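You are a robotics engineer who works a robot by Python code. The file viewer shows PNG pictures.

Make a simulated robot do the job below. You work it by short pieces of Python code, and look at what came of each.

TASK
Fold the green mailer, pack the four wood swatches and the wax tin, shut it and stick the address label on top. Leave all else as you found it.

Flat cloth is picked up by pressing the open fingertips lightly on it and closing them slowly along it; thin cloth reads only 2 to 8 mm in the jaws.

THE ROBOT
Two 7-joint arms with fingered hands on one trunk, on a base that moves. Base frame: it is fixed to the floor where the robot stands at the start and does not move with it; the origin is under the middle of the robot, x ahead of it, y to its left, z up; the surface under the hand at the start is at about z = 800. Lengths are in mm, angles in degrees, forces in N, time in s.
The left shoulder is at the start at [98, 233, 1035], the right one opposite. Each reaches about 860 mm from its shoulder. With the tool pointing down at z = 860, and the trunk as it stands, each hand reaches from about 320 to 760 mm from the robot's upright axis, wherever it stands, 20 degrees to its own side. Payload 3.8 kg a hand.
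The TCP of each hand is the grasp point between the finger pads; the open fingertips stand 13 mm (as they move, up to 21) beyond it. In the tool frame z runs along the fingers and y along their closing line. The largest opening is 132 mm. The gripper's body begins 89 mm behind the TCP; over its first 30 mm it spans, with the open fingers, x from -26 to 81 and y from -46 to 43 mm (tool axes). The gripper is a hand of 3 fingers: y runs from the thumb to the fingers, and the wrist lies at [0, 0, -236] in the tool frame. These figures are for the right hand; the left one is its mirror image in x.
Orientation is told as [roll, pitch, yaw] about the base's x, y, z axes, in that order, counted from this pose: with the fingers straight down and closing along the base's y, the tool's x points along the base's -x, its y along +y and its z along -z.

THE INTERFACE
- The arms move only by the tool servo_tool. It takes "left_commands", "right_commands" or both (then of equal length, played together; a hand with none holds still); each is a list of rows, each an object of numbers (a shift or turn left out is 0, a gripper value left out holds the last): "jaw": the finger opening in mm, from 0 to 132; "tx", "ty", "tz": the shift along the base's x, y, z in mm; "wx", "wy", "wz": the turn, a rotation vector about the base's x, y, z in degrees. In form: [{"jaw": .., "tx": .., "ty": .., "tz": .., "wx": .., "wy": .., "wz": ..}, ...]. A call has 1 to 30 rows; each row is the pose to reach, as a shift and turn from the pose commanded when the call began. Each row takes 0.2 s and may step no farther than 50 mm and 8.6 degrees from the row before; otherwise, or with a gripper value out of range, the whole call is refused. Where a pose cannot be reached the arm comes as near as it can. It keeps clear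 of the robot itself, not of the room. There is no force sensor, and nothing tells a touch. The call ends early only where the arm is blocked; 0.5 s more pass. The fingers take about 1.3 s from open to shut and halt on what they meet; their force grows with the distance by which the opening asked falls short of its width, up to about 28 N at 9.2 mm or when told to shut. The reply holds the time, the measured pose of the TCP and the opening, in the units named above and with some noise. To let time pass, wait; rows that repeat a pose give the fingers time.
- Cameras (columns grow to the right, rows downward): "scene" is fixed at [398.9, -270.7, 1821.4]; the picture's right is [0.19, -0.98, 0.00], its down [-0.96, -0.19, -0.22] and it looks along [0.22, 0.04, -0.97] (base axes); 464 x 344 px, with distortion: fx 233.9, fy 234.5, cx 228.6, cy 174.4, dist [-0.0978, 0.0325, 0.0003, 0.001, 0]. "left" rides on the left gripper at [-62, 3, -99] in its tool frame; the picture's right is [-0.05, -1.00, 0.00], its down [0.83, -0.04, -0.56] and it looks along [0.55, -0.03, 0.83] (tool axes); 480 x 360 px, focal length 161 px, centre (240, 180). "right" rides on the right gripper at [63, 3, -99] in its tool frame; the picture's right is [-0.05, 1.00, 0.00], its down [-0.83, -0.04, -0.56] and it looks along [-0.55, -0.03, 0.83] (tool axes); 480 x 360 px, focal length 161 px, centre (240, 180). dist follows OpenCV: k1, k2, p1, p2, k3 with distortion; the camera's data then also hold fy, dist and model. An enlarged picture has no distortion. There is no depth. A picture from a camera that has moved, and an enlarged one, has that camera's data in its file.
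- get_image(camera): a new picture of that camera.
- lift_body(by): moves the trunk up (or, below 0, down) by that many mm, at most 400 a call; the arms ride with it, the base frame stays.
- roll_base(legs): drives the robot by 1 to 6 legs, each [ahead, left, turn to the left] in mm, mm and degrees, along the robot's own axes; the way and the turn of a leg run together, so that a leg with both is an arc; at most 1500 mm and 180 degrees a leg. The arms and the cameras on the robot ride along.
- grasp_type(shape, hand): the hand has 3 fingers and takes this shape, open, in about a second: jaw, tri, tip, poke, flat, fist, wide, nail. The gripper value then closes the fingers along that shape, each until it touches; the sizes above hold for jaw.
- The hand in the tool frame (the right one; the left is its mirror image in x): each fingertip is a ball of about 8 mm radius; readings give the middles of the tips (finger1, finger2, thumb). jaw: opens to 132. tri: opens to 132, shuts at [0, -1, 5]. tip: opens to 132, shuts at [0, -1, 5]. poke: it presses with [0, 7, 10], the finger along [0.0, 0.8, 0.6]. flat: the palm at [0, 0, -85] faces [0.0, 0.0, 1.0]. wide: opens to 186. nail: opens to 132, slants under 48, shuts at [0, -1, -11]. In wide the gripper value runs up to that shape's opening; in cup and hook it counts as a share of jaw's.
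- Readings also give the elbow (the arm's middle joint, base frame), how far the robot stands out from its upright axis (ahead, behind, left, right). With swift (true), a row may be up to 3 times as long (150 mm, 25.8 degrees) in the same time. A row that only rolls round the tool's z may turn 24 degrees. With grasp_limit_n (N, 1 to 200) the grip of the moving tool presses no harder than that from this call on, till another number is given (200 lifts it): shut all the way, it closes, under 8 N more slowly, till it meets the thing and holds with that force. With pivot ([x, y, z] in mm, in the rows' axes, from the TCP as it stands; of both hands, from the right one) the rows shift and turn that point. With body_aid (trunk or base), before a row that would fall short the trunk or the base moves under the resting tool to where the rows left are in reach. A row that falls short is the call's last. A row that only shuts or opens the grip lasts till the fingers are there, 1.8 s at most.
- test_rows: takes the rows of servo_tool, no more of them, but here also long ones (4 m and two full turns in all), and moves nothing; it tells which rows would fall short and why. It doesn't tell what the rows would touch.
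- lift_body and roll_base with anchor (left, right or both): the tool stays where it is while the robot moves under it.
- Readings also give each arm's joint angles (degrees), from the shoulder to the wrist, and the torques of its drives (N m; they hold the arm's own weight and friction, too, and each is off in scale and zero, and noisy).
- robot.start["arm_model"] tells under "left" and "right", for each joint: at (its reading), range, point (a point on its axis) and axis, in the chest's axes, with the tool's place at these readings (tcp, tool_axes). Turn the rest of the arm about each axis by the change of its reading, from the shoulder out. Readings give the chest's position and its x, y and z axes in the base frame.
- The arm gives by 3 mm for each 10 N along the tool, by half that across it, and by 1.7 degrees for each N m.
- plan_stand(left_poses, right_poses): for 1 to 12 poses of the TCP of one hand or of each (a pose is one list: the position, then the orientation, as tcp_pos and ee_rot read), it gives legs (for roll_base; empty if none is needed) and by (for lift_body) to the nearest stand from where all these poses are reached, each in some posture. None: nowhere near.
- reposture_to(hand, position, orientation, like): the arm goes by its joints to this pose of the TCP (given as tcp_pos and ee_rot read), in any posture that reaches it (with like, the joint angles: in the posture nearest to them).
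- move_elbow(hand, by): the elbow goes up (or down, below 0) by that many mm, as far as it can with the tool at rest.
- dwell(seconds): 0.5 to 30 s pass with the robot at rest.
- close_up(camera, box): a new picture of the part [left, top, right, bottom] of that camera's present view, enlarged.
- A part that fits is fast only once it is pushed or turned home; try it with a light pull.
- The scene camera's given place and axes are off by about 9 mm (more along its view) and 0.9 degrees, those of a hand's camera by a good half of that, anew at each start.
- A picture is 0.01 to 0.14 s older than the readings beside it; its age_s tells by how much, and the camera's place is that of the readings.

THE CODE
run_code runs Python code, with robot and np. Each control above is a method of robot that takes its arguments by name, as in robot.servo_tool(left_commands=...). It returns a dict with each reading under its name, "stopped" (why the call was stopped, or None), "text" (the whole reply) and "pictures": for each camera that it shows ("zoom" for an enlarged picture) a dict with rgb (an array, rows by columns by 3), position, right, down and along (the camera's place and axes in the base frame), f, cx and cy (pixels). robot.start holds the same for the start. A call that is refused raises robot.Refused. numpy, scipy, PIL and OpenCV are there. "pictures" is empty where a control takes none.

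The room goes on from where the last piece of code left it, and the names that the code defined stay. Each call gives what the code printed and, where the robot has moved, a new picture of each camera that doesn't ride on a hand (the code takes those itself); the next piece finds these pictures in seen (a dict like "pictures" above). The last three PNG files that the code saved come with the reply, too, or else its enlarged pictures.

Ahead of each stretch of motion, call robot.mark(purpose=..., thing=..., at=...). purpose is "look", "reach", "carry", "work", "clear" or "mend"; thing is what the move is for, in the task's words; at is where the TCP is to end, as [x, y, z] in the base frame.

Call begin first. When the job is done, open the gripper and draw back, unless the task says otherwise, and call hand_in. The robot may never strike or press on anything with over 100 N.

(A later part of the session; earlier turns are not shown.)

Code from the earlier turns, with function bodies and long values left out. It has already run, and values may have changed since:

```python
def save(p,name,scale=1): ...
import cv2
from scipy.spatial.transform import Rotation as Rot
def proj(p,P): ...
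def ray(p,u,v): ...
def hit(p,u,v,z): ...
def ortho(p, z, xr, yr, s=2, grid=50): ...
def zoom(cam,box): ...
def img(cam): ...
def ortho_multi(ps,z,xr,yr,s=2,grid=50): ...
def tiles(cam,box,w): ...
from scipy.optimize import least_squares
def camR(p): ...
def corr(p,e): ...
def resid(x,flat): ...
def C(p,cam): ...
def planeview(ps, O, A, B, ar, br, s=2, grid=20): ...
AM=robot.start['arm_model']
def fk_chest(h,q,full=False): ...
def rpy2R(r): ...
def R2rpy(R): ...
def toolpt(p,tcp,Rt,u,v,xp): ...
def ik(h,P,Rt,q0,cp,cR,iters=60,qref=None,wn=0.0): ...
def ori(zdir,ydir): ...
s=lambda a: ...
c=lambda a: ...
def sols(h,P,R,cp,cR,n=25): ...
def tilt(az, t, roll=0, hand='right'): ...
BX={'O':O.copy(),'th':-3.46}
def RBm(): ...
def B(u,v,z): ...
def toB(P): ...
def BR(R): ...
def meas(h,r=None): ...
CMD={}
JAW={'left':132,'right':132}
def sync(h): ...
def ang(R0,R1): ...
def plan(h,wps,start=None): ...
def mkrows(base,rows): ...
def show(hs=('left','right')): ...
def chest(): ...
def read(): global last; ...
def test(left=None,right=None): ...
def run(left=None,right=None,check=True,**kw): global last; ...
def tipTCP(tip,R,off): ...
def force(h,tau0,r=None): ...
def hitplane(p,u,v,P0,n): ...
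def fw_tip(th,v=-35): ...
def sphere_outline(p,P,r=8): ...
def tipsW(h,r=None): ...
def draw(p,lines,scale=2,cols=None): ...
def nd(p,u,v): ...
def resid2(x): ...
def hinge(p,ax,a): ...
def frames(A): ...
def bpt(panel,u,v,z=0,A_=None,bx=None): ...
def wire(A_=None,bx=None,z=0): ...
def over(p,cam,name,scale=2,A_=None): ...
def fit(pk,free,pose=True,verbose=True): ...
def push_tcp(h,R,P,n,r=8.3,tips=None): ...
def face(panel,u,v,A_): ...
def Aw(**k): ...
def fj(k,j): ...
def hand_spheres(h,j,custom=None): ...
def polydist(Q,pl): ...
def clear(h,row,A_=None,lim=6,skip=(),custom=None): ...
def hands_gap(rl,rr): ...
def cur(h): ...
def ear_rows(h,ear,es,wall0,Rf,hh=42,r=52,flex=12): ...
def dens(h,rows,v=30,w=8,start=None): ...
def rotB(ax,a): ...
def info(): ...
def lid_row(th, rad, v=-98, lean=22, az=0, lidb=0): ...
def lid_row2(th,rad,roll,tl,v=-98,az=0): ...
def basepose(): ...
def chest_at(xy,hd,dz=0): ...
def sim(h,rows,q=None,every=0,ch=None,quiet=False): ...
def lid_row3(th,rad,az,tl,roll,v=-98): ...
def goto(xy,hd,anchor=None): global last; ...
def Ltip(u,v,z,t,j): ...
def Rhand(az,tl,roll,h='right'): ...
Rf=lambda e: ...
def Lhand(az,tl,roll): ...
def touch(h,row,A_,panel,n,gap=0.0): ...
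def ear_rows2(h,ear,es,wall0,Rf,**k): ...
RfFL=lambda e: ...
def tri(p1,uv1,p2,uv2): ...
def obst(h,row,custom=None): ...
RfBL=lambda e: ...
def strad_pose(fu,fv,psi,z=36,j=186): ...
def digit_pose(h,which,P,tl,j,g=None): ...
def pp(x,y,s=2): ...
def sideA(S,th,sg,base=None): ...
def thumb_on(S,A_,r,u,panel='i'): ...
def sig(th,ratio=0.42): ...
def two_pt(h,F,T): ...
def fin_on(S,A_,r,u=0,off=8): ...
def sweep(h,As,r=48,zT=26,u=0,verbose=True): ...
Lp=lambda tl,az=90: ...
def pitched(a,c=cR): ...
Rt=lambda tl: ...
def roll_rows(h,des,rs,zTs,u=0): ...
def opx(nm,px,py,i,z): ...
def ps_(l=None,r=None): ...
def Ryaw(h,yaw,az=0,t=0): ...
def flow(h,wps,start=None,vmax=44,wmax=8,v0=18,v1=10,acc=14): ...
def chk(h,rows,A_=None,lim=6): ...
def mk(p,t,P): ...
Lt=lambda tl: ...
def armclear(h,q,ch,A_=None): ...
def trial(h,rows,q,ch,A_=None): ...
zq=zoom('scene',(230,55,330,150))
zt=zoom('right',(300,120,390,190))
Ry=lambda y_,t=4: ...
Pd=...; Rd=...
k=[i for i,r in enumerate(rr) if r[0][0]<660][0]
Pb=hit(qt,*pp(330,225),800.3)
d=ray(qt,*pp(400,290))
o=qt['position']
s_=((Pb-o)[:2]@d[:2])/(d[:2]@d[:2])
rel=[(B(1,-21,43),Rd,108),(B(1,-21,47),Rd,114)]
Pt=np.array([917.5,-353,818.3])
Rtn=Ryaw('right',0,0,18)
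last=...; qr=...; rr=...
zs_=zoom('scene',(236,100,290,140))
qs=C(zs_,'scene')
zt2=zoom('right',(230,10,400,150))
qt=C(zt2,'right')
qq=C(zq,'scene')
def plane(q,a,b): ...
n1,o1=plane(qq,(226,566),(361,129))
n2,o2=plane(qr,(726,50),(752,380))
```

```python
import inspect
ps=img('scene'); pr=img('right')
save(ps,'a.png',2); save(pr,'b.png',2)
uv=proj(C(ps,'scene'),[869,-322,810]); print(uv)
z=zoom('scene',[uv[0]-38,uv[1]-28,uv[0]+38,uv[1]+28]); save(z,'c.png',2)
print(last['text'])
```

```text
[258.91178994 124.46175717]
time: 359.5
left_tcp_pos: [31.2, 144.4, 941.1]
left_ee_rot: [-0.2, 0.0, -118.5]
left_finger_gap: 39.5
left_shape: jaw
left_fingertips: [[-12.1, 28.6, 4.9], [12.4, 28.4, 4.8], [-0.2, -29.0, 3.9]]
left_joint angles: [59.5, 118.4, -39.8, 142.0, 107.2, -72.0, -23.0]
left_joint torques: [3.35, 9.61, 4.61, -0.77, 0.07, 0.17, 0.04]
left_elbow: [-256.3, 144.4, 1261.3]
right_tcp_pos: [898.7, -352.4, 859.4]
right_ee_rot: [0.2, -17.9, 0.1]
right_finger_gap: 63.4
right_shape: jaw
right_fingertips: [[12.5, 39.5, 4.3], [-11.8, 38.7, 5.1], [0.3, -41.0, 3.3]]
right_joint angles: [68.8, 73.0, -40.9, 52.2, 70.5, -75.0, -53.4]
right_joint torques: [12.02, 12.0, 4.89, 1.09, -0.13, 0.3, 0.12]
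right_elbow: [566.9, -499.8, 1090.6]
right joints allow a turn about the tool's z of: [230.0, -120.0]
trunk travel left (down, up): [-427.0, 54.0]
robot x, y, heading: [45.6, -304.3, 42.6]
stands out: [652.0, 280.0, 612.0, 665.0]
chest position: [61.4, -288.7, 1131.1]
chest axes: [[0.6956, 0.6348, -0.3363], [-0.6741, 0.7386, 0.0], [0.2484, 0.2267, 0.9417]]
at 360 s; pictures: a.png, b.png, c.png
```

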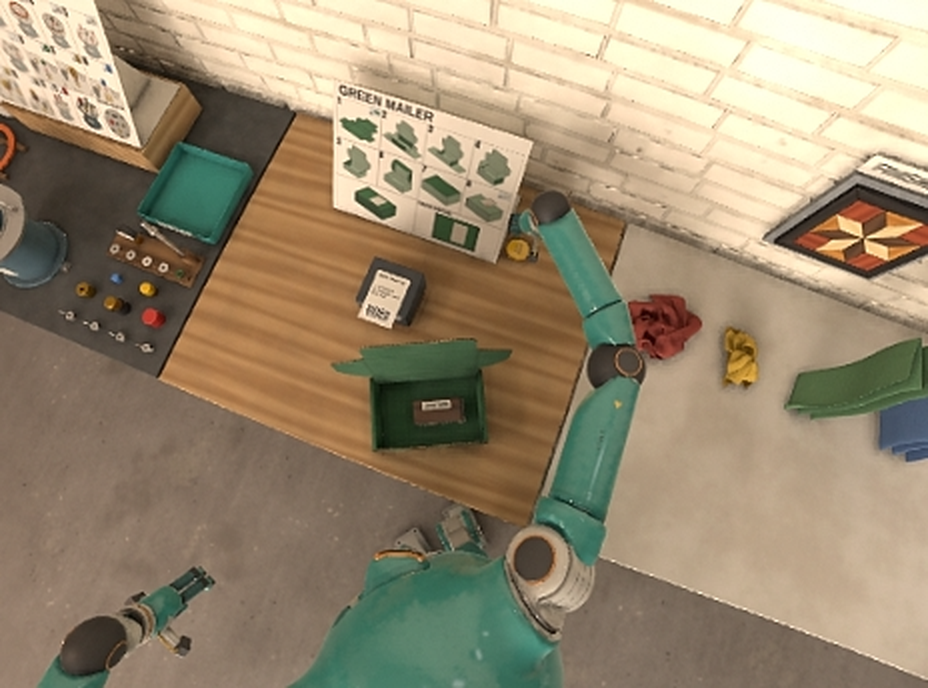

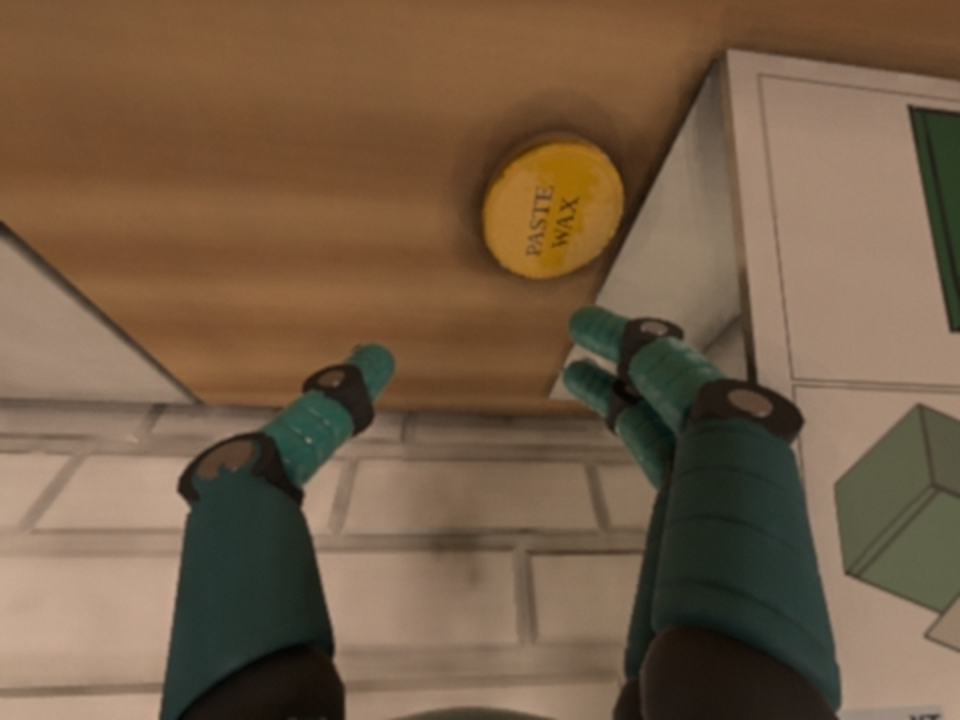

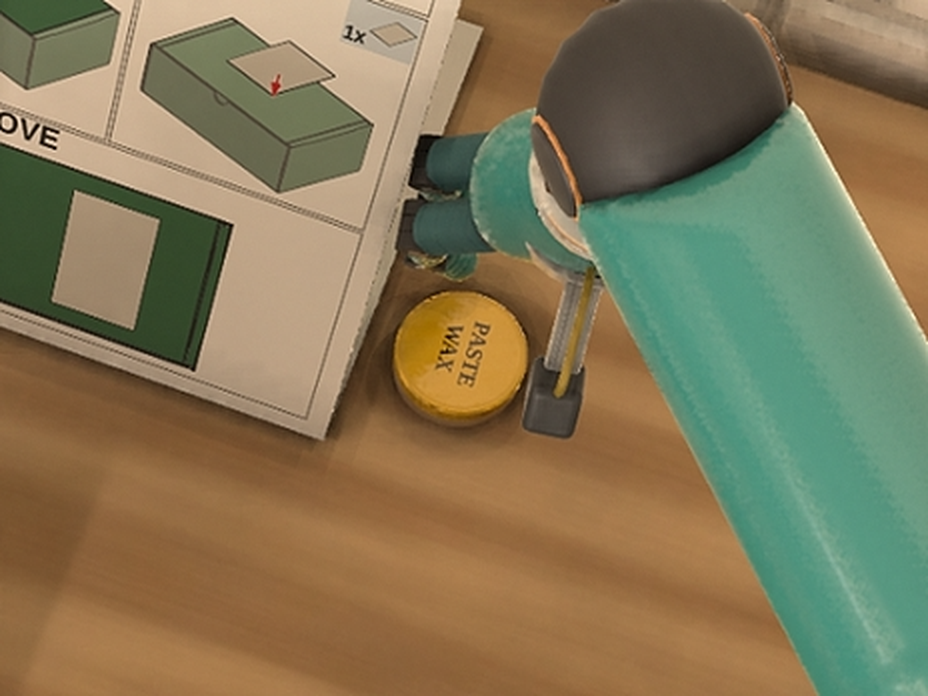

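```python
E0=np.array([826,-277,802.]); E1=np.array([973,-300,1050.]); eu=(E1-E0)/np.linalg.norm(E1-E0)
ev=np.array([0.156,0.988,0]); ev-=eu*(ev@eu); ev/=np.linalg.norm(ev); en=np.cross(eu,ev)
def postd(W):
    d=W-E0; a=d@eu; b=d@ev; n=d@en
    return np.sqrt(np.maximum(0,np.maximum(-a,a-330))**2+np.maximum(0,-b)**2+np.maximum(0,abs(n)-2)**2)
def postc(h,row):
    P,R,j=row; nm,S,rad=hand_spheres(h,j); W=P+S@R.T; d=postd(W)-rad; i=d.argmin(); return nm[i],round(float(d[i]),1)
print('now',postc('right',cur('right')))
# tin outline in right cam
q=C(pr,'right'); rgb=pr['rgb'].astype(int)
m=((rgb[...,0]>140)&(rgb[...,2]<75)&(rgb[...,0]-rgb[...,2]>105)).astype(np.uint8)
n,lab,st,ce=cv2.connectedComponentsWithStats(m); k=1+st[1:,4].argmax(); cn=max(cv2.findContours((lab==k).astype(np.uint8),cv2.RETR_EXTERNAL,cv2.CHAIN_APPROX_NONE)[0],key=len)[:,0]
W=np.array([hit(q,u,v,813.8) for u,v in cn]); so=least_squares(lambda x:np.hypot(W[:,0]-x[0],W[:,1]-x[1])-x[2],[870,-322,25],loss='soft_l1'); print('tin',so.x.round(1))
T=np.array([870.5,-323,815.])
q0=np.array(last['right_joint angles']); ch=chest()
for yaw,t in ((75,12),(70,12),(65,12),(60,12),(65,10),(60,10),(70,15),(65,15)):
    R=Ryaw('right',yaw,yaw,t)
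    qq,e,mg,el=ik('right',T,R,q0,*ch,iters=100,wn=0.05)
    print(yaw,t,postc('right',(T,R,66)),postc('right',(T+[0,0,25],R,66)),round(e,1),round(mg),qq.round(0),armclear('right',qq,ch))
```

```text
now ('f2_1', 4.3)
tin [ 870.8 -324.7   23.7]
75 12 ('f2tip', 13.7) ('f2tip', 14.4) 0.0 27 [  74.   65.  -44.   30.   88.  -78. -145.] (78, 'fore', 'fR', array([ 572., -453., 1078.]))
70 12 ('f2_3', 10.5) ('f2tip', 10.8) 0.0 32 [  73.   66.  -44.   34.   88.  -77. -137.] (83, 'fore', 'fR', array([ 571., -463., 1077.]))
65 12 ('f2_3', 7.0) ('f2tip', 7.3) 0.0 35 [  71.   67.  -44.   37.   87.  -76. -130.] (88, 'fore', 'fR', array([ 570., -470., 1076.]))
60 12 ('f2_3', 3.5) ('f2tip', 4.1) 0.0 38 [  70.   68.  -44.   40.   87.  -75. -124.] (90, 'fore', 'fR', array([ 570., -476., 1076.]))
65 10 ('f2_3', 6.8) ('f2tip', 7.4) 0.0 32 [  74.   66.  -46.   34.   86.  -77. -131.] (80, 'fore', 'fR', array([ 572., -457., 1079.]))
60 10 ('f2_3', 3.3) ('f2tip', 4.2) 0.0 34 [  73.   67.  -46.   36.   86.  -77. -125.] (83, 'fore', 'fR', array([ 572., -463., 1079.]))
70 15 ('f2tip', 10.6) ('f2tip', 10.8) 0.0 35 [  69.   68.  -40.   38.   89.  -75. -137.] (93, 'fore', 'fR', array([ 569., -479., 1072.]))
65 15 ('f2_3', 7.2) ('f2tip', 7.3) 0.0 39 [  68.   69.  -40.   41.   88.  -74. -130.] (96, 'fore', 'fR', array([ 567., -487., 1072.]))
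at 360 s; pictures: none, as the robot has not moved
```

```python
T=np.array([870,-324,815.]); RT=Ryaw('right',72,72,11)
wps=[((889,-364,859),Ryaw('right',14,14,16),68),((876,-358,856),Ryaw('right',42,42,13),68),((870,-338,848),Ryaw('right',66,66,11),68),(T+[-1.0,-3.5,21],RT,68)]
rows=flow('right',wps,vmax=30,wmax=8,v0=14,v1=12)
print(len(rows),[postc('right',r) for r in rows]); print(trial('right',rows,q0,ch)); print(test(None,rows))
```

```text
11 [('f2_1', 6.9), ('f2_1', 13.7), ('f2_2', 17.2), ('f2_2', 18.8), ('f2_2', 21.0), ('f2_2', 24.6), ('f2_3', 27.3), ('f2tip', 26.9), ('f2tip', 24.5), ('f2tip', 20.4), ('f2tip', 16.5)]
(array([  74.22061617,   67.97990578,  -44.8102929 ,   35.36929054,
         88.01682043,  -79.73196519, -138.47837698]), np.float64(0.0), 33, (95, 'fore', 'fR', array([ 573., -467., 1088.]), 10))
True
at 360 s; pictures: scene
```

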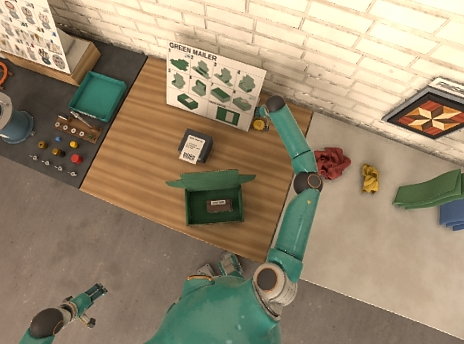

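```python
mk('reach','wax tin',T); run(right=rows)
pr=img('right'); q=C(pr,'right')
def tinfit(pr,z=813.8,cam='right'):
    q=C(pr,cam); rgb=pr['rgb'].astype(int)
    m=((rgb[...,0]>120)&(rgb[...,2]<0.42*rgb[...,0])&(rgb[...,1]>0.6*rgb[...,0])&(rgb[...,0]-rgb[...,2]>95)).astype(np.uint8)
    n,lab,st,ce=cv2.connectedComponentsWithStats(m); k=1+st[1:,4].argmax(); cn=max(cv2.findContours((lab==k).astype(np.uint8),cv2.RETR_EXTERNAL,cv2.CHAIN_APPROX_NONE)[0],key=len)[:,0]
    W=np.array([hit(q,u,v,z) for u,v in cn]); so=least_squares(lambda x:np.hypot(W[:,0]-x[0],W[:,1]-x[1])-x[2],[*W[:,:2].mean(0),25],loss='soft_l1'); return so.x
tf=tinfit(pr); print(tf.round(1)); print(tipsW('right').round(1))
a=np.radians(np.arange(0,361,10)); circ=lambda c_,r,z: np.stack([c_[0]+r*np.cos(a),c_[1]+r*np.sin(a),np.full_like(a,z)],1)
draw(pr,[proj(q,circ(tf,25.5,813.8)),proj(q,circ(tf,25.5,800.3))],2,[(255,0,0),(0,255,255)]).save('b.png')
uv=proj(C(ps,'scene'),[869,-322,810]); z=zoom('scene',[uv[0]-38,uv[1]-28,uv[0]+38,uv[1]+28]); save(z,'c.png',2)
```

```text
right box [ 360.5 -239.1   34.4] err [-0.8  0.5  1.5] ang 0.1 gap 67.1 q [  74.   66.  -40.   34.   84.  -81. -139.] tips [[12.1, 41.9, 5.3], [-11.9, 42.2, 5.3], [0.2, -42.5, 3.3]]
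[ 869.7 -321.9   24.9]
[[ 824.9 -324.6  830.1]
 [ 831.9 -302.1  834.6]
 [ 908.7 -339.9  834.1]]
at 362 s; pictures: scene, b.png, c.png
```

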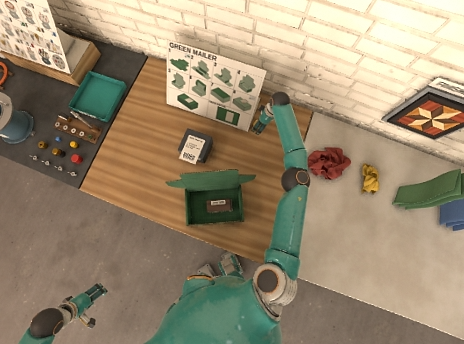

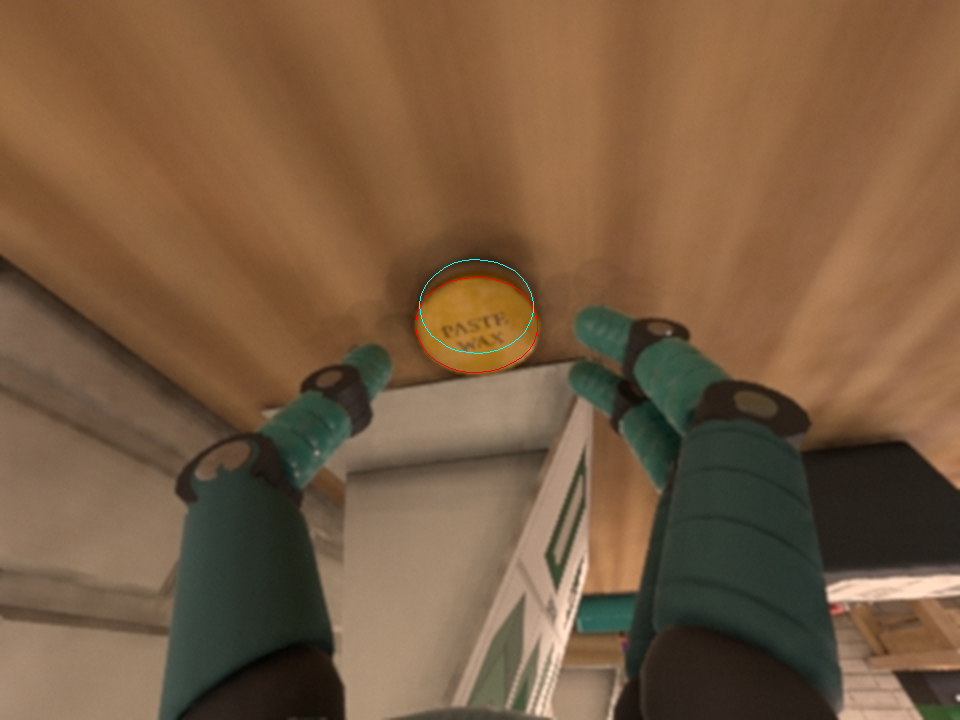

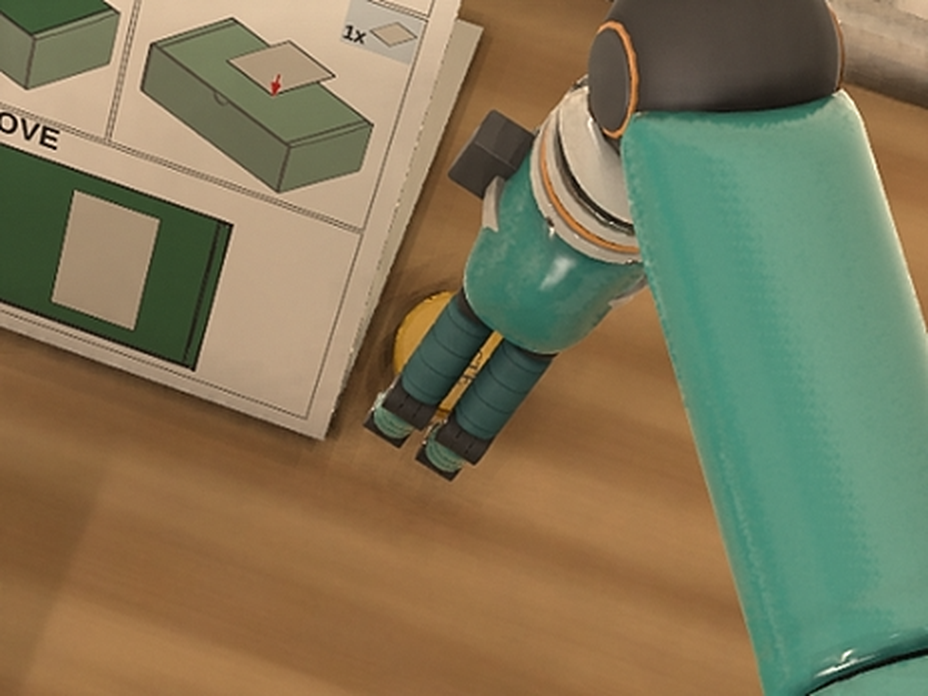

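```python
Pg=CMD['right'][0]+[1.2,4.4,-21.5]
rows=plan('right',[(Pg+[0,0,8],None,66,14),(Pg,None,63,8),(Pg,None,50,5),(Pg,None,40,5),(Pg,None,36,5),(Pg,None,36,5)])
print([postc('right',r) for r in rows[:3]])
mk('reach','wax tin',Pg); run(right=rows,grasp_limit_n=10)
print(tipsW('right').round(1)); pr=img('right'); save(pr,'b.png',2)
```

```text
[('f2tip', 13.9), ('f2tip', 11.7), ('f2_3', 12.2)]
right box [ 362.2 -234.    13.2] err [-1.4  1.8  1.8] ang 0.4 gap 46.2 q [  74.   63.  -40.   30.   83.  -80. -141.] tips [[12.5, 34.3, 4.6], [-11.8, 31.0, 4.9], [0.0, -29.0, 2.6]]
[[ 832.1 -321.9  809.6]
 [ 842.8 -300.2  813.9]
 [ 896.  -330.4  813.6]]
at 365 s; pictures: scene, b.png
```

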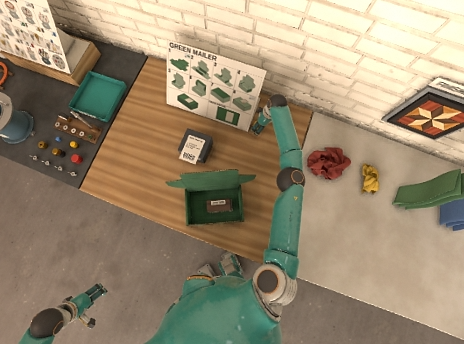

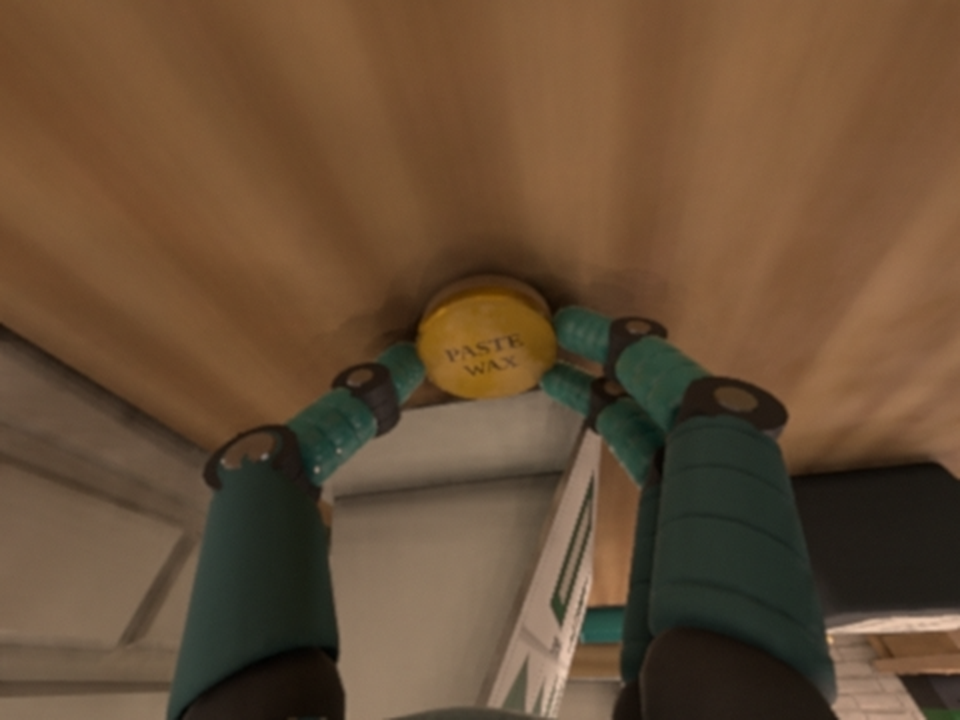

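```python
tf=tinfit(pr); print(tf.round(1), tinfit(pr,820).round(1))
ps=img('scene'); uv=proj(C(ps,'scene'),B(20,0,80)); zb=zoom('scene',[uv[0]-58,uv[1]-43,uv[0]+58,uv[1]+43]); over(zb,'scene','a.png',2)
th=BX['th']; P0,R0=CMD['right']; j=JAW['right']
RP=Ryaw('right',th+90,th+90,11)
wps=[(P0+[-2,-3,14],R0,j),((820,-362,848),Ryaw('right',76,76,11),j),((700,-415,856),Ryaw('right',88,88,11),j),(B(85,-232,68),Ryaw('right',102,102,11),j),(B(8,-205,98),RP,j),(B(-3,-105,112),RP,j),(B(-2,20,104),RP,j),(B(0,66,72),RP,j)]
rows=flow('right',wps,vmax=42,v0=7,v1=12,acc=10)
print(len(rows)); q0=np.array(last['right_joint angles']); print(trial('right',rows,q0,chest()))
chk('right',[(P,R,48) for P,R,j in rows],lim=12)
dn=plan('right',[(B(0,68,14),RP,j,12)],start=rows[-1]); chk('right',[(P,R,48) for P,R,j in dn]+[(dn[-1][0],RP,56)],lim=12); print(trial('right',rows+dn,q0,chest()))
```

```text
[ 869.4 -325.5   19.5] [ 867.1 -330.7   18.1]
20
(array([ 75.60857356,  65.47413999, -53.09465885, 128.18439269,
        80.42606862, -84.78078237, -76.85420347]), np.float64(0.0), 4, (31, 'fore', 'tuck', array([ 570., -453., 1082.]), 19))
0 [ 870. -324.  822.] 48 {'table': ('f1tip', 6.6)} {}
2 [ 435. -137.  840.] 48 {'F': ('f1_1', 10.9)} {}
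3 [ 435. -136.  829.] 48 {'base': ('f1tip', 10.4), 'F': ('f1_1', 8.4)} {}
4 [ 435. -136.  817.] 48 {'base': ('f1tip', -1.2), 'F': ('f2_1', 8.7), 'table': ('f1tip', 1.6)} {}
5 [ 435. -136.  817.] 56 {'base': ('f1tip', -1.2), 'F': ('f2_1', 6.3), 'Bk': ('th_1', 10.1), 'table': ('f1tip', 1.6)} {}
(array([ 75.52032766,  64.96476784, -64.30879435, 125.85659403,
        73.34449673, -75.76588458, -76.71835574]), np.float64(0.0), 4, (26, 'fore', 'tuck', array([ 569., -451., 1075.]), 24))
at 365 s; pictures: a.png
```

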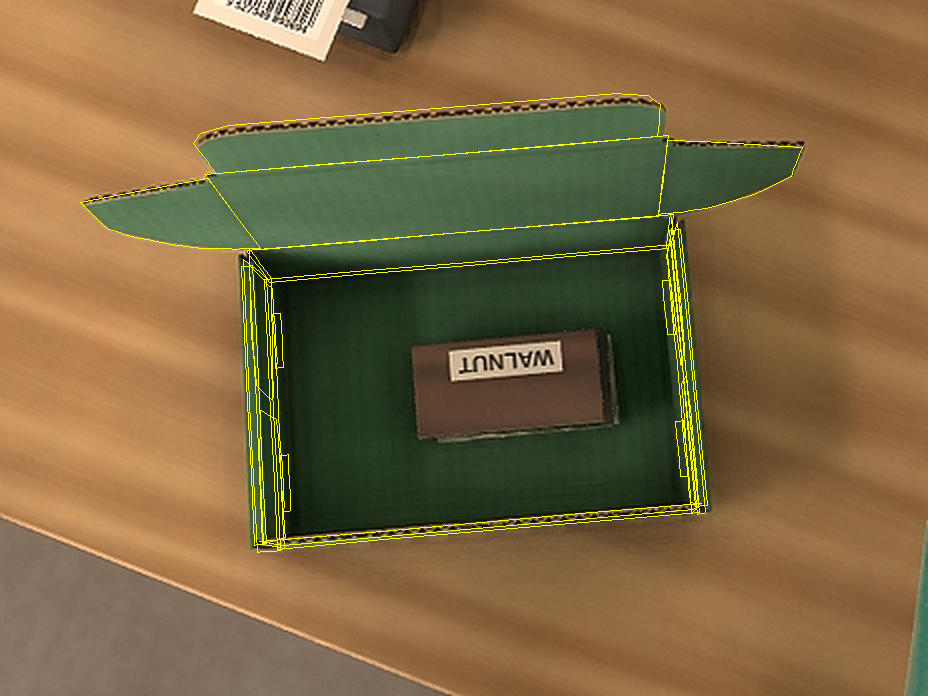

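```python
wps=[(P0+[-2,-3,14],R0,j),((820,-362,848),Ryaw('right',76,76,11),j),((700,-415,856),Ryaw('right',88,88,11),j),(B(88,-234,68),Ryaw('right',102,102,11),j),(B(12,-207,98),RP,j),(B(1,-105,110),RP,j),(B(1,20,102),RP,j),(B(2,66,70),RP,j)]
rows=flow('right',wps,vmax=42,v0=7,v1=12,acc=10)
sim('right',rows,every=2); chk('right',[(P,R,48) for P,R,j in rows],lim=12); print(test(None,rows))
mk('carry','wax tin',B(2,68,16)); run(right=rows[:2],grasp_limit_n=9)
pr=img('right'); save(pr,'b.png',2)
```

```text
0 [  74.   64.  -41.   30.   84.  -79. -141.] 0.0 28
2 [  66.   74.  -39.   49.   89.  -80. -135.] 0.0 35
4 [  45.   90.  -32.   76.  100.  -74. -131.] 0.0 41
6 [  22.  108.  -27.   96.  115.  -57. -135.] 0.0 37
8 [  25.  122.  -37.  114.  122.  -45. -142.] 0.0 25
10 [  40.  131.  -50.  132.  120.  -41. -140.] 0.0 12
12 [  45.  126.  -42.  139.  111.  -48. -121.] 0.0 5
14 [ 48.  93. -24. 139.  95. -78. -93.] 0.0 5
16 [ 67.  74. -39. 134.  87. -89. -81.] 0.0 10
18 [ 74.  67. -50. 129.  81. -86. -78.] 0.0 15
right n 20 worst err, margin [0.  4.5] end q [ 75.  65. -53. 128.  80. -85. -77.]
0 [ 870. -324.  822.] 48 {'table': ('f1tip', 6.5)} {}
True
right box [ 356.3 -240.4   30.4] err [-0.9 -0.1  0.7] ang 0.3 gap 45.3 q [  72.   67.  -39.   36.   84.  -81. -138.] tips [[12.5, 34.3, 4.6], [-12.0, 30.3, 4.5], [-0.5, -29.7, 4.4]]
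at 366 s; pictures: scene, b.png
```

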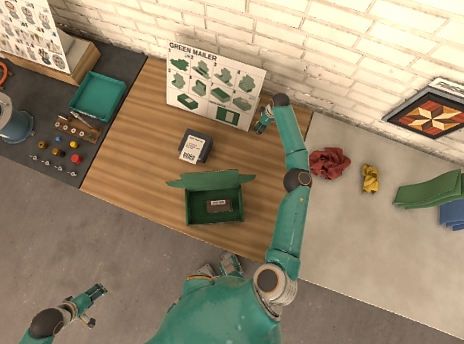

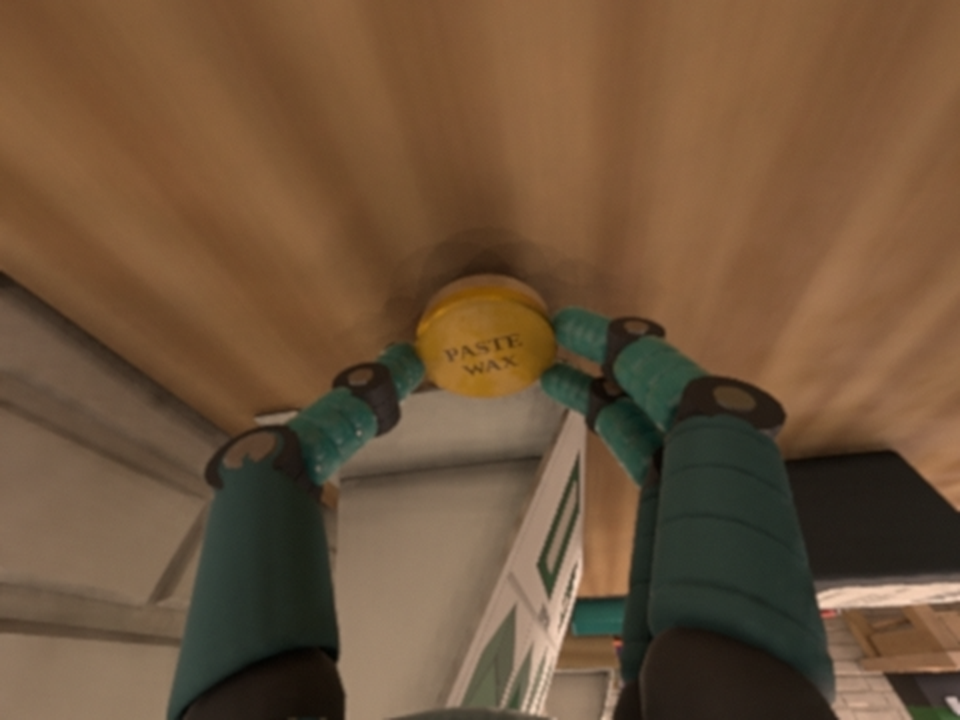

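```python
rows=flow('right',wps[1:],vmax=40,v0=14,v1=12,acc=10)
chk('right',[(P,R,48) for P,R,j in rows],lim=12); print(trial('right',rows,np.array(last['right_joint angles']),chest()))
run(right=rows)
pr=img('right'); over(pr,'right','b.png',2)
zb=zoom('scene',[uv[0]-58,uv[1]-43,uv[0]+58,uv[1]+43]); over(zb,'scene','a.png',2)
```

```text
(array([ 75.49656952,  65.4238452 , -53.28005566, 127.8296836 ,
        80.19908423, -84.58472088, -77.18176671]), np.float64(0.0), 4, (30, 'fore', 'tuck', array([ 570., -453., 1081.]), 18))
right box [ 1.1 64.3 69.4] err [-0.9 -1.7 -0.6] ang 0.3 gap 44.8 q [-57. 146.  71. 120.  97. -52. -81.] tips [[12.5, 34.3, 4.6], [-12.0, 30.3, 4.5], [-0.5, -29.7, 4.4]]
at 370 s; pictures: scene, b.png, a.png
```

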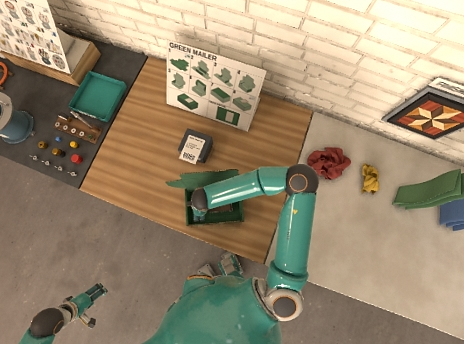

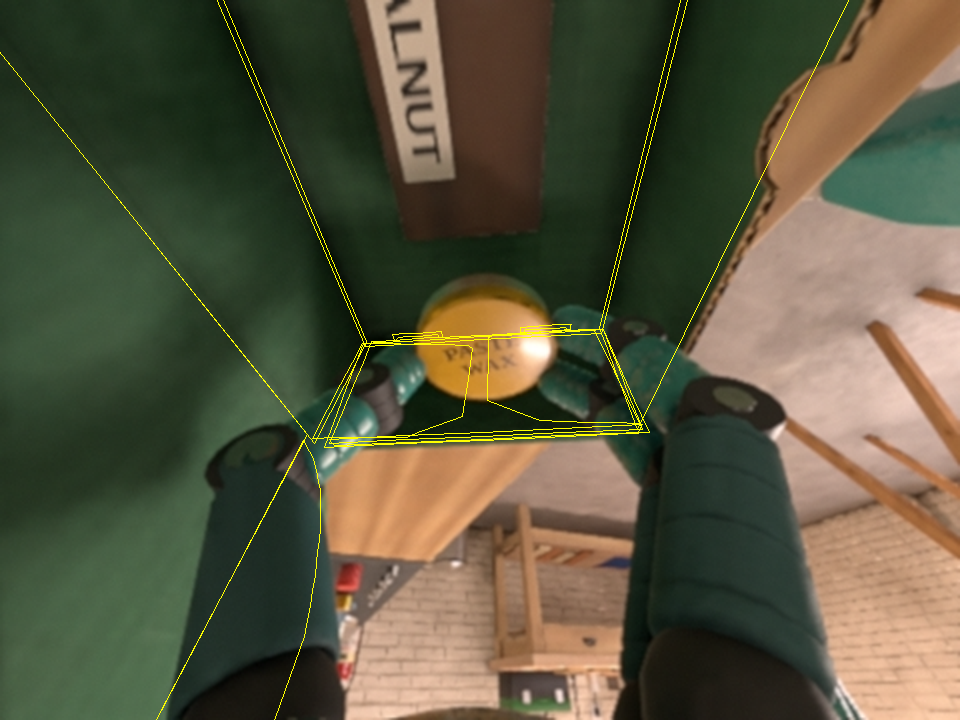

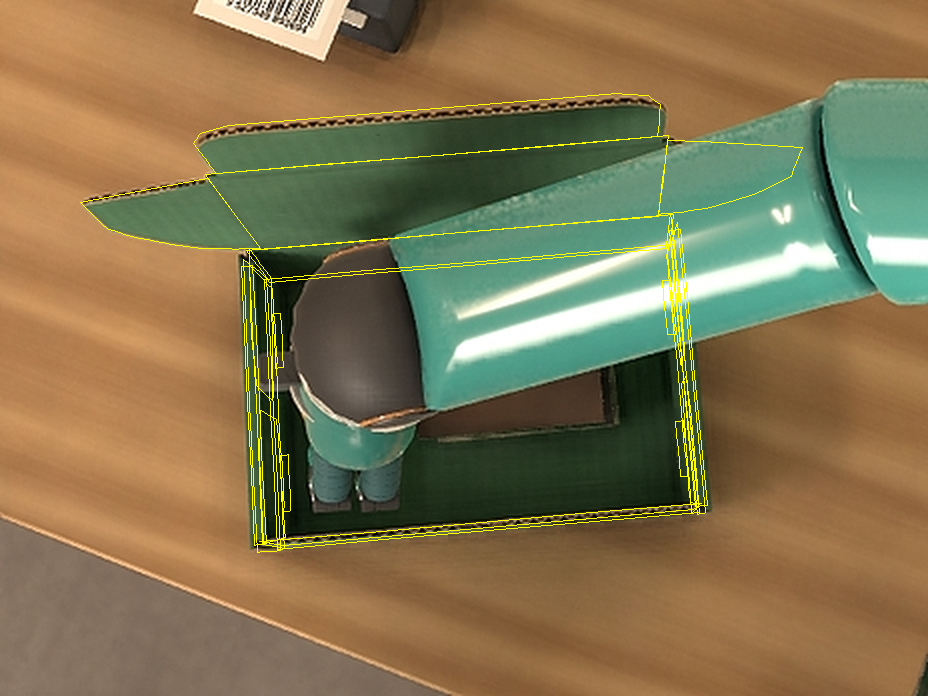

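```python
Pd=B(3,70,16.2)
rows=flow('right',[(B(3,70,40),RP,j),(Pd,RP,j)],vmax=18,v0=12,v1=4,acc=5)
chk('right',[(P,R,48) for P,R,j in rows],lim=8); print(trial('right',rows,np.array(last['right_joint angles']),chest()))
run(right=rows)
pr=img('right'); save(pr,'b.png',2)
```

```text
3 [ 437. -133.  823.] 48 {'base': ('f1tip', 4.9), 'table': ('f1tip', 7.7)} {}
4 [ 437. -133.  819.] 48 {'base': ('f1tip', 1.0), 'table': ('f1tip', 3.8)} {}
(array([-59.23239176, 147.        ,  63.76014968, 117.69149046,
        90.71902786, -43.8829185 , -78.10912386]), np.float64(34.4), 0, (28, 'fore', 'tuck', array([ 536., -435., 1224.]), 4))
right ['right hand would fall short: row 2, 3, 4, 5 (row 2: joint 1, 2 at its end (1 is at the shoulder); short by 15.0 mm and 0.0 degrees; another posture of the arm reaches the last pose; with body_aid the robot looks for a place from which the rows are in reach)']
NOT RUN
at 370 s; pictures: scene, b.png
```

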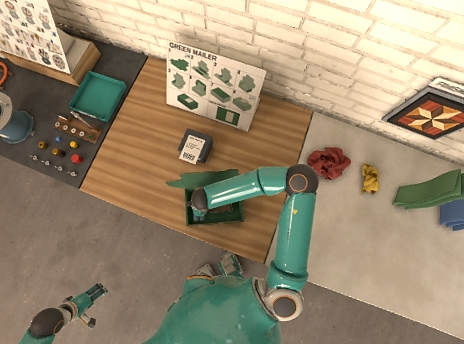

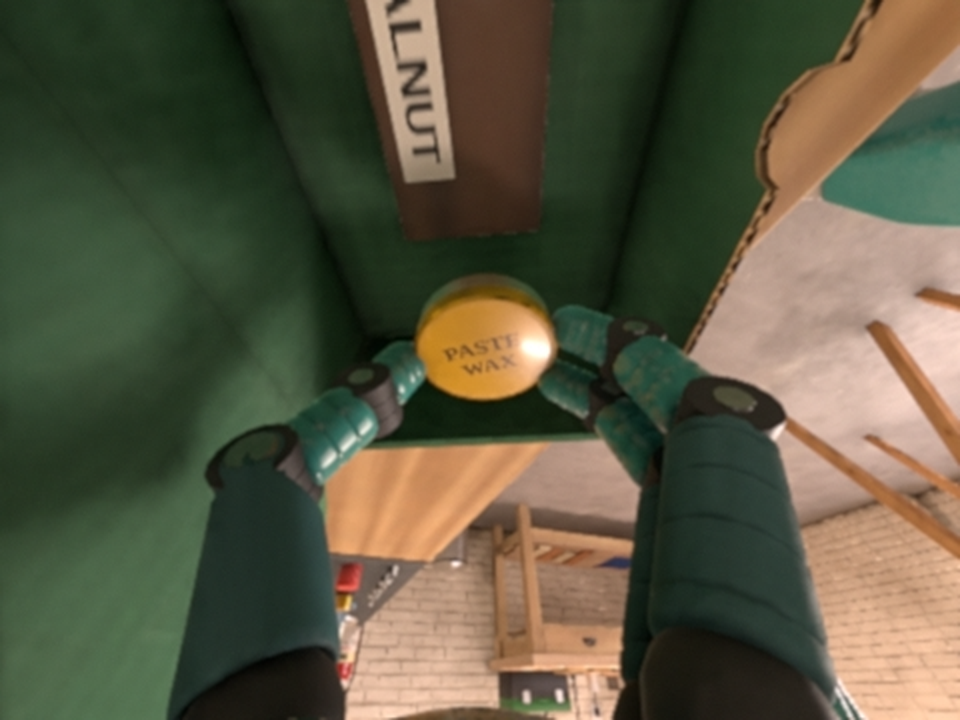

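```python
print(AM['right']['range']); print(last['text'])
def nullwalk(h,q,ch,P,R,sgn,n=40,step=3,A_=None,every=3):
    lo,hi=np.array(AM[h]['range']).T; q=np.array(q,float); cp,cR=ch; prev=None
    for i in range(n):
        p,Rr,pts,axs=fk_chest(h,q,True); J=np.concatenate([np.cross(axs,p-pts).T,200*axs.T]); nv=np.linalg.svd(J)[2][-1]
        if prev is None: nv*=sgn*np.sign(nv[0])
        elif nv@prev<0: nv=-nv
        prev=nv; q=q+nv*step
        for _ in range(3):
            p,Rr,pts,axs=fk_chest(h,q,True); e=np.concatenate([cR.T@(P-cp)-p,200*Rot.from_matrix(cR.T@R@Rr.T).as_rotvec()]); J=np.concatenate([np.cross(axs,p-pts).T,200*axs.T]); q+=np.degrees(np.linalg.pinv(J)@e)
        if i%every==0: print(i,q.round(0),'margin',round(np.min(np.minimum(q-lo,hi-q))),armclear(h,q,ch,A_))
q0=np.array(last['right_joint angles']); nullwalk('right',q0,chest(),*meas('right'),1,n=70,every=4)
```

```text
[[-66.0, 170.0], [-23.0, 147.0], [-147.0, 147.0], [2.0, 144.0], [-164.0, 164.0], [-115.0, 115.0], [-172.0, 172.0]]
time: 369.9
left_tcp_pos: [30.4, 144.7, 941.0]
left_ee_rot: [-0.2, -0.1, -118.5]
left_finger_gap: 39.5
left_shape: jaw
left_fingertips: [[-12.1, 28.6, 4.9], [12.4, 28.4, 4.8], [-0.2, -29.0, 3.9]]
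left_joint angles: [59.2, 119.3, -39.0, 142.1, 108.0, -71.7, -23.5]
left_joint torques: [3.78, 9.44, 4.88, -0.5, 0.11, 0.2, 0.04]
left_elbow: [-254.6, 140.8, 1262.6]
right_tcp_pos: [437.0, -139.1, 872.5]
right_ee_rot: [0.2, -10.9, 106.3]
right_finger_gap: 44.8
right_shape: jaw
right_fingertips: [[12.5, 34.3, 4.6], [-12.0, 30.3, 4.5], [-0.5, -29.7, 4.4]]
right_joint angles: [-57.1, 146.3, 71.3, 120.5, 96.7, -52.5, -80.9]
right_joint torques: [11.2, -3.12, 6.02, -0.95, 0.02, 0.22, 0.12]
right_elbow: [535.4, -437.1, 1236.6]
right joints allow a turn about the tool's z of: [250.0, -90.0]
trunk travel left (down, up): [-427.0, 54.0]
robot x, y, heading: [45.6, -304.3, 42.6]
stands out: [465.0, 280.0, 611.0, 504.0]
chest position: [59.5, -288.6, 1127.3]
chest axes: [[0.6937, 0.633, -0.3436], [-0.674, 0.7387, 0.0], [0.2538, 0.2316, 0.9391]]
0 [-56. 146.  69. 120.  98. -51. -82.] margin 1 (50, 'fore', 'tuck', array([ 531., -436., 1239.]))
4 [-49. 148.  61. 121. 101. -47. -83.] margin -1 (50, 'fore', 'tuck', array([ 523., -428., 1259.]))
8 [-42. 151.  54. 121. 105. -42. -84.] margin -4 (50, 'fore', 'tuck', array([ 512., -417., 1278.]))
12 [-37. 154.  47. 121. 109. -37. -86.] margin -7 (50, 'fore', 'tuck', array([ 499., -405., 1297.]))
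16 [-32. 157.  41. 121. 115. -32. -90.] margin -10 (50, 'fore', 'tuck', array([ 485., -392., 1314.]))
20 [-28. 161.  35. 121. 122. -28. -95.] margin -14 (50, 'fore', 'tuck', array([ 470., -379., 1328.]))
24 [ -25.  164.   31.  122.  129.  -24. -101.] margin -17 (50, 'fore', 'tuck', array([ 456., -367., 1339.]))
28 [ -23.  168.   28.  122.  137.  -21. -107.] margin -21 (50, 'fore', 'tuck', array([ 443., -356., 1347.]))
32 [ -21.  170.   25.  122.  146.  -19. -115.] margin -23 (50, 'fore', 'tuck', array([ 431., -347., 1353.]))
36 [ -20.  173.   23.  122.  154.  -18. -122.] margin -26 (50, 'fore', 'tuck', array([ 421., -339., 1357.]))
40 [ -19.  175.   21.  122.  163.  -17. -130.] margin -28 (50, 'fore', 'tuck', array([ 412., -331., 1361.]))
44 [ -18.  177.   19.  122.  172.  -16. -138.] margin -30 (50, 'fore', 'tuck', array([ 403., -324., 1363.]))
48 [ -17.  179.   18.  122.  180.  -16. -146.] margin -32 (50, 'fore', 'tuck', array([ 395., -317., 1365.]))
52 [ -17.  181.   16.  122.  189.  -16. -153.] margin -34 (50, 'fore', 'tuck', array([ 386., -311., 1367.]))
56 [ -16.  183.   15.  122.  197.  -17. -161.] margin -36 (50, 'fore', 'tuck', array([ 378., -303., 1368.]))
60 [ -15.  185.   13.  122.  206.  -18. -169.] margin -42 (50, 'fore', 'tuck', array([ 368., -296., 1368.]))
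64 [ -15.  188.   11.  122.  215.  -19. -177.] margin -51 (50, 'fore', 'tuck', array([ 357., -287., 1368.]))
68 [ -14.  191.    9.  122.  223.  -21. -184.] margin -59 (50, 'fore', 'tuck', array([ 344., -277., 1367.]))
at 370 s; pictures: none, as the robot has not moved
```

```python
nullwalk('right',q0,chest(),*meas('right'),-1,n=70,every=6)
st=robot.start; print(st['chest position'] if 'chest position' in st else [k for k in st], st.get('chest axes'), st.get('trunk travel left (down, up)'))
print([ (np.round(j_['point'],0),np.round(j_['axis'],2),j_['at']) for j_ in st['arm_model']['right']['joints']] if 'joints' in st['arm_model']['right'] else st['arm_model']['right'])
r=robot.test_rows(right_commands=mkrows(CMD['right'],rows)); print(r['text'])
```

```text
0 [-59. 146.  73. 120.  96. -54. -81.] margin 1 (50, 'fore', 'tuck', array([ 534., -440., 1230.]))
6 [-70. 145.  85. 120.  92. -60. -81.] margin -4 (50, 'fore', 'tuck', array([ 542., -450., 1200.]))
12 [-81. 145.  98. 120.  88. -67. -81.] margin -15 (49, 'fore', 'tuck', array([ 546., -457., 1170.]))
18 [-91. 146. 110. 120.  84. -73. -81.] margin -25 (46, 'fore', 'tuck', array([ 547., -463., 1138.]))
24 [-101.  149.  122.  121.   80.  -80.  -82.] margin -35 (43, 'fore', 'tuck', array([ 545., -466., 1103.]))
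30 [-111.  154.  133.  121.   76.  -88.  -84.] margin -45 (44, 'fore', 'tuck', array([ 536., -465., 1064.]))
36 [-119.  160.  144.  121.   71.  -97.  -86.] margin -53 (47, 'fore', 'tuck', array([ 522., -460., 1022.]))
42 [-125.  168.  153.  122.   65. -106.  -90.] margin -59 (50, 'fore', 'tuck', array([ 499., -449.,  980.]))
48 [-130.  177.  161.  122.   58. -115.  -95.] margin -64 (50, 'fore', 'tuck', array([ 470., -432.,  941.]))
54 [-132.  186.  168.  122.   50. -124. -102.] margin -66 (22, 'fore', 'oR', array([ 436., -410.,  911.]))
60 [-134.  195.  174.  122.   40. -131. -111.] margin -68 (-9, 'fore', 'oR', array([ 401., -385.,  891.]))
66 [-135.  203.  179.  122.   30. -135. -120.] margin -69 (-11, 'fore', 'oR', array([ 369., -360.,  879.]))
[50.6, -0.2, 1024.9] [[0.8578, 0.0, -0.514], [0.0, 1.0, 0.0], [0.514, 0.0, 0.8578]] [-325.0, 157.0]
{'at': [20.87, 99.99, 45.02, 118.38, 114.83, -115.17, -46.01], 'range': [[-66.0, 170.0], [-23.0, 147.0], [-147.0, 147.0], [2.0, 144.0], [-164.0, 164.0], [-115.0, 115.0], [-172.0, 172.0]], 'point': [[20.0, -173.9, 0.0], [27.3, -242.5, 1.3], [31.6, -337.5, 18.8], [53.8, -553.8, 86.1], [93.1, -517.0, 170.0], [161.9, -389.8, 311.6], [190.2, -389.8, 264.5]], 'axis': [[0.0, -0.9553, 0.2955], [-0.9344, -0.1053, -0.3403], [0.0447, -0.9824, 0.1813], [-0.9108, 0.0345, 0.4115], [0.3399, 0.6284, 0.6996], [0.5953, -0.7197, 0.3572], [0.5144, -0.0002, -0.8576]], 'slides': [False, False, False, False, False, False, False], 'tcp': [283.5, -389.8, 109.0], 'tool_axes': [[-0.8576, 0.0004, -0.5144], [0.0004, 1.0, 0.0], [0.5144, -0.0002, -0.8576]]}
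right hand would fall short: row 2, 3, 4, 5 (row 2: joint 1, 2 at its end (1 is at the shoulder); short by 15.0 mm and 0.0 degrees; another posture of the arm reaches the last pose; with body_aid the robot looks for a place from which the rows are in reach)
right fingertips at the last pose, as now bent (base frame): [[408.0, -153.0, 813.0], [405.0, -129.0, 817.0], [465.0, -124.0, 816.0]]
at 370 s; pictures: scene
```

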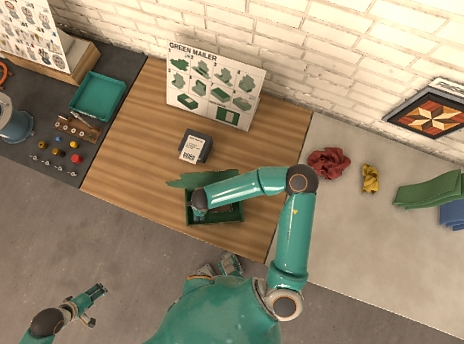

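```python
def chest_lift(dz,xy=None,hd=None):
    b,h0=basepose(); cp,cR=chest(); Rz=Rot.from_euler('z',h0,degrees=True).as_matrix()
    l=Rz.T@(cp-np.array([b[0],b[1],0])); lR=Rz.T@cR
    l=l+[-dz*0.29,0,dz]; lR=Rot.from_euler('y',-dz*0.105,degrees=True).as_matrix()@lR
    xy=b[:2] if xy is None else xy; hd=h0 if hd is None else hd; Rz=Rot.from_euler('z',hd,degrees=True).as_matrix()
    return np.array([xy[0],xy[1],0])+Rz@l,Rz@lR
q=q0.copy(); Pm,Rm=meas('right')
for dz in (-12,-24,-36,-48):
    ch=chest_lift(dz); q,e,mg,el=ik('right',Pm+[0,0,dz],Rm,q,*ch,iters=60,wn=0.05); print(dz,q.round(0),round(e,1),round(mg,1),armclear('right',q,ch))
q2,e,mg,el=ik('right',Pd,RP,q,*ch,iters=60,wn=0.05); print(q2.round(0),round(e,1),round(mg,1),armclear('right',q2,ch))
```

```text
-12 [-47. 147.  61. 121. 100. -47. -82.] 3.8 0.0 (47, 'fore', 'tuck', array([ 526., -431., 1246.]))
-24 [-45. 147.  61. 122. 100. -47. -81.] 1.2 0.0 (47, 'fore', 'tuck', array([ 528., -427., 1235.]))
-36 [-44. 147.  60. 123. 100. -47. -80.] 0.0 0.4 (46, 'fore', 'tuck', array([ 531., -425., 1223.]))
-48 [-42. 146.  60. 124.  99. -47. -79.] 0.0 1.1 (43, 'fore', 'tuck', array([ 534., -425., 1209.]))
[-44. 147.  61. 123.  98. -47. -79.] 0.5 0.0 (41, 'fore', 'tuck', array([ 535., -418., 1206.]))
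at 370 s; pictures: none, as the robot has not moved
```

```python
mk('carry','wax tin',Pd); last=robot.lift_body(by=-48); info(); sync('left'); sync('right'); show()
pr=img('right'); over(pr,'right','b.png',2)
```

```text
['time: 371.1', 'trunk travel left (down, up): [-379.0, 102.0]', 'robot x, y, heading: [45.6, -304.4, 42.6]', 'stands out: [467.0, 280.0, 542.0, 492.0]', 'chest position: [73.9, -277.2, 1079.4]', 'chest axes: [[0.662, 0.6039, -0.4439], [-0.6741, 0.7387, -0.0003], [0.3277, 0.2994, 0.8961]]']
left box [-306.9  452.3   91.4] err [0. 0. 0.] ang 0.0 gap 39.5 q [ 43. 141. -27. 144. 120. -52. -34.] tips [[-12.1, 28.6, 4.9], [12.4, 28.4, 4.8], [-0.2, -29.0, 3.9]]
right box [ 1.6 67.3 23.9] err [0. 0. 0.] ang 0.0 gap 44.8 q [-38. 146.  58. 124. 100. -46. -79.] tips [[12.5, 34.3, 4.6], [-12.0, 30.3, 4.5], [-0.5, -29.7, 4.4]]
at 371 s; pictures: scene, b.png
```

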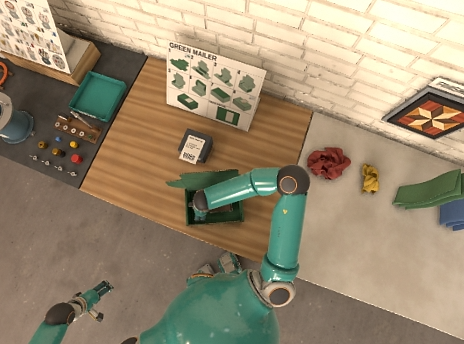

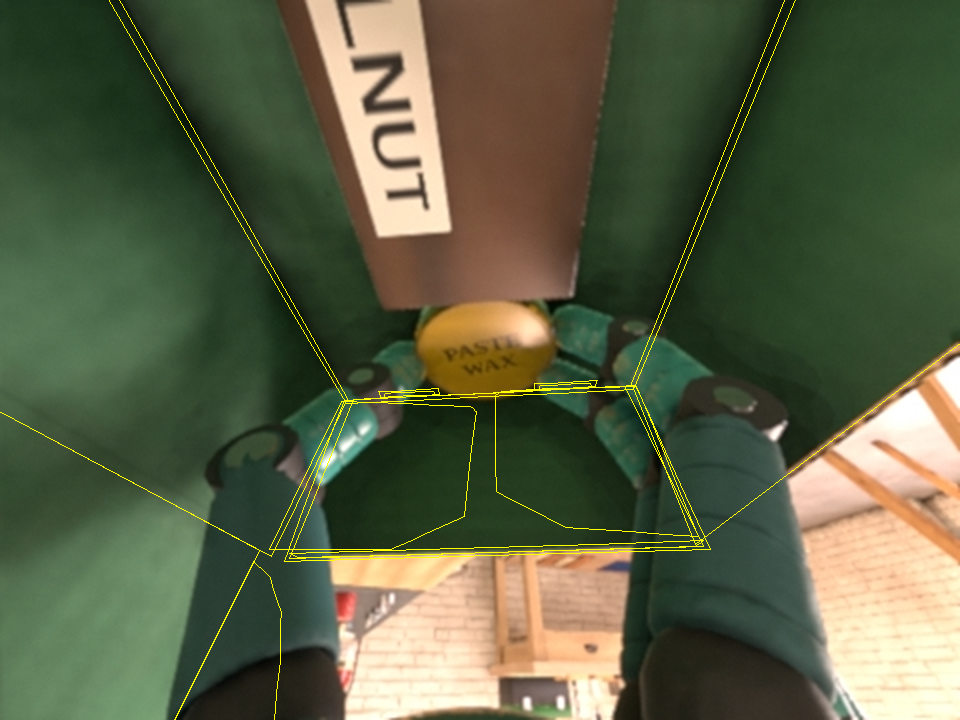

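```python
P0,R0=CMD['right']; Pd=P0+RBm()@np.array([1,1.5,-8.2])
rows=plan('right',[(Pd,None,j,4.5)])
run(right=rows)
mk('clear','wax tin',Pd+[0,0,90])
rows=plan('right',[(Pd,None,56,5)]); rows+=[rows[-1]]
run(right=rows,grasp_limit_n=200)
pr=img('right'); save(pr,'b.png',2)
```

```text
right box [ 1.3 68.6 16.2] err [-1.3 -0.2  0.5] ang 0.2 gap 45.3 q [-42. 146.  60. 124.  98. -47. -79.] tips [[11.8, 33.0, 4.6], [-12.0, 30.3, 4.5], [-0.5, -29.7, 4.4]]
right box [ 3.9 68.1 15.9] err [ 1.3 -0.7  0.2] ang 0.1 gap 54.3 q [-42. 146.  60. 124.  98. -47. -79.] tips [[12.3, 36.6, 4.5], [-11.6, 34.9, 4.9], [0.0, -35.0, 4.4]]
at 373 s; pictures: scene, b.png
```

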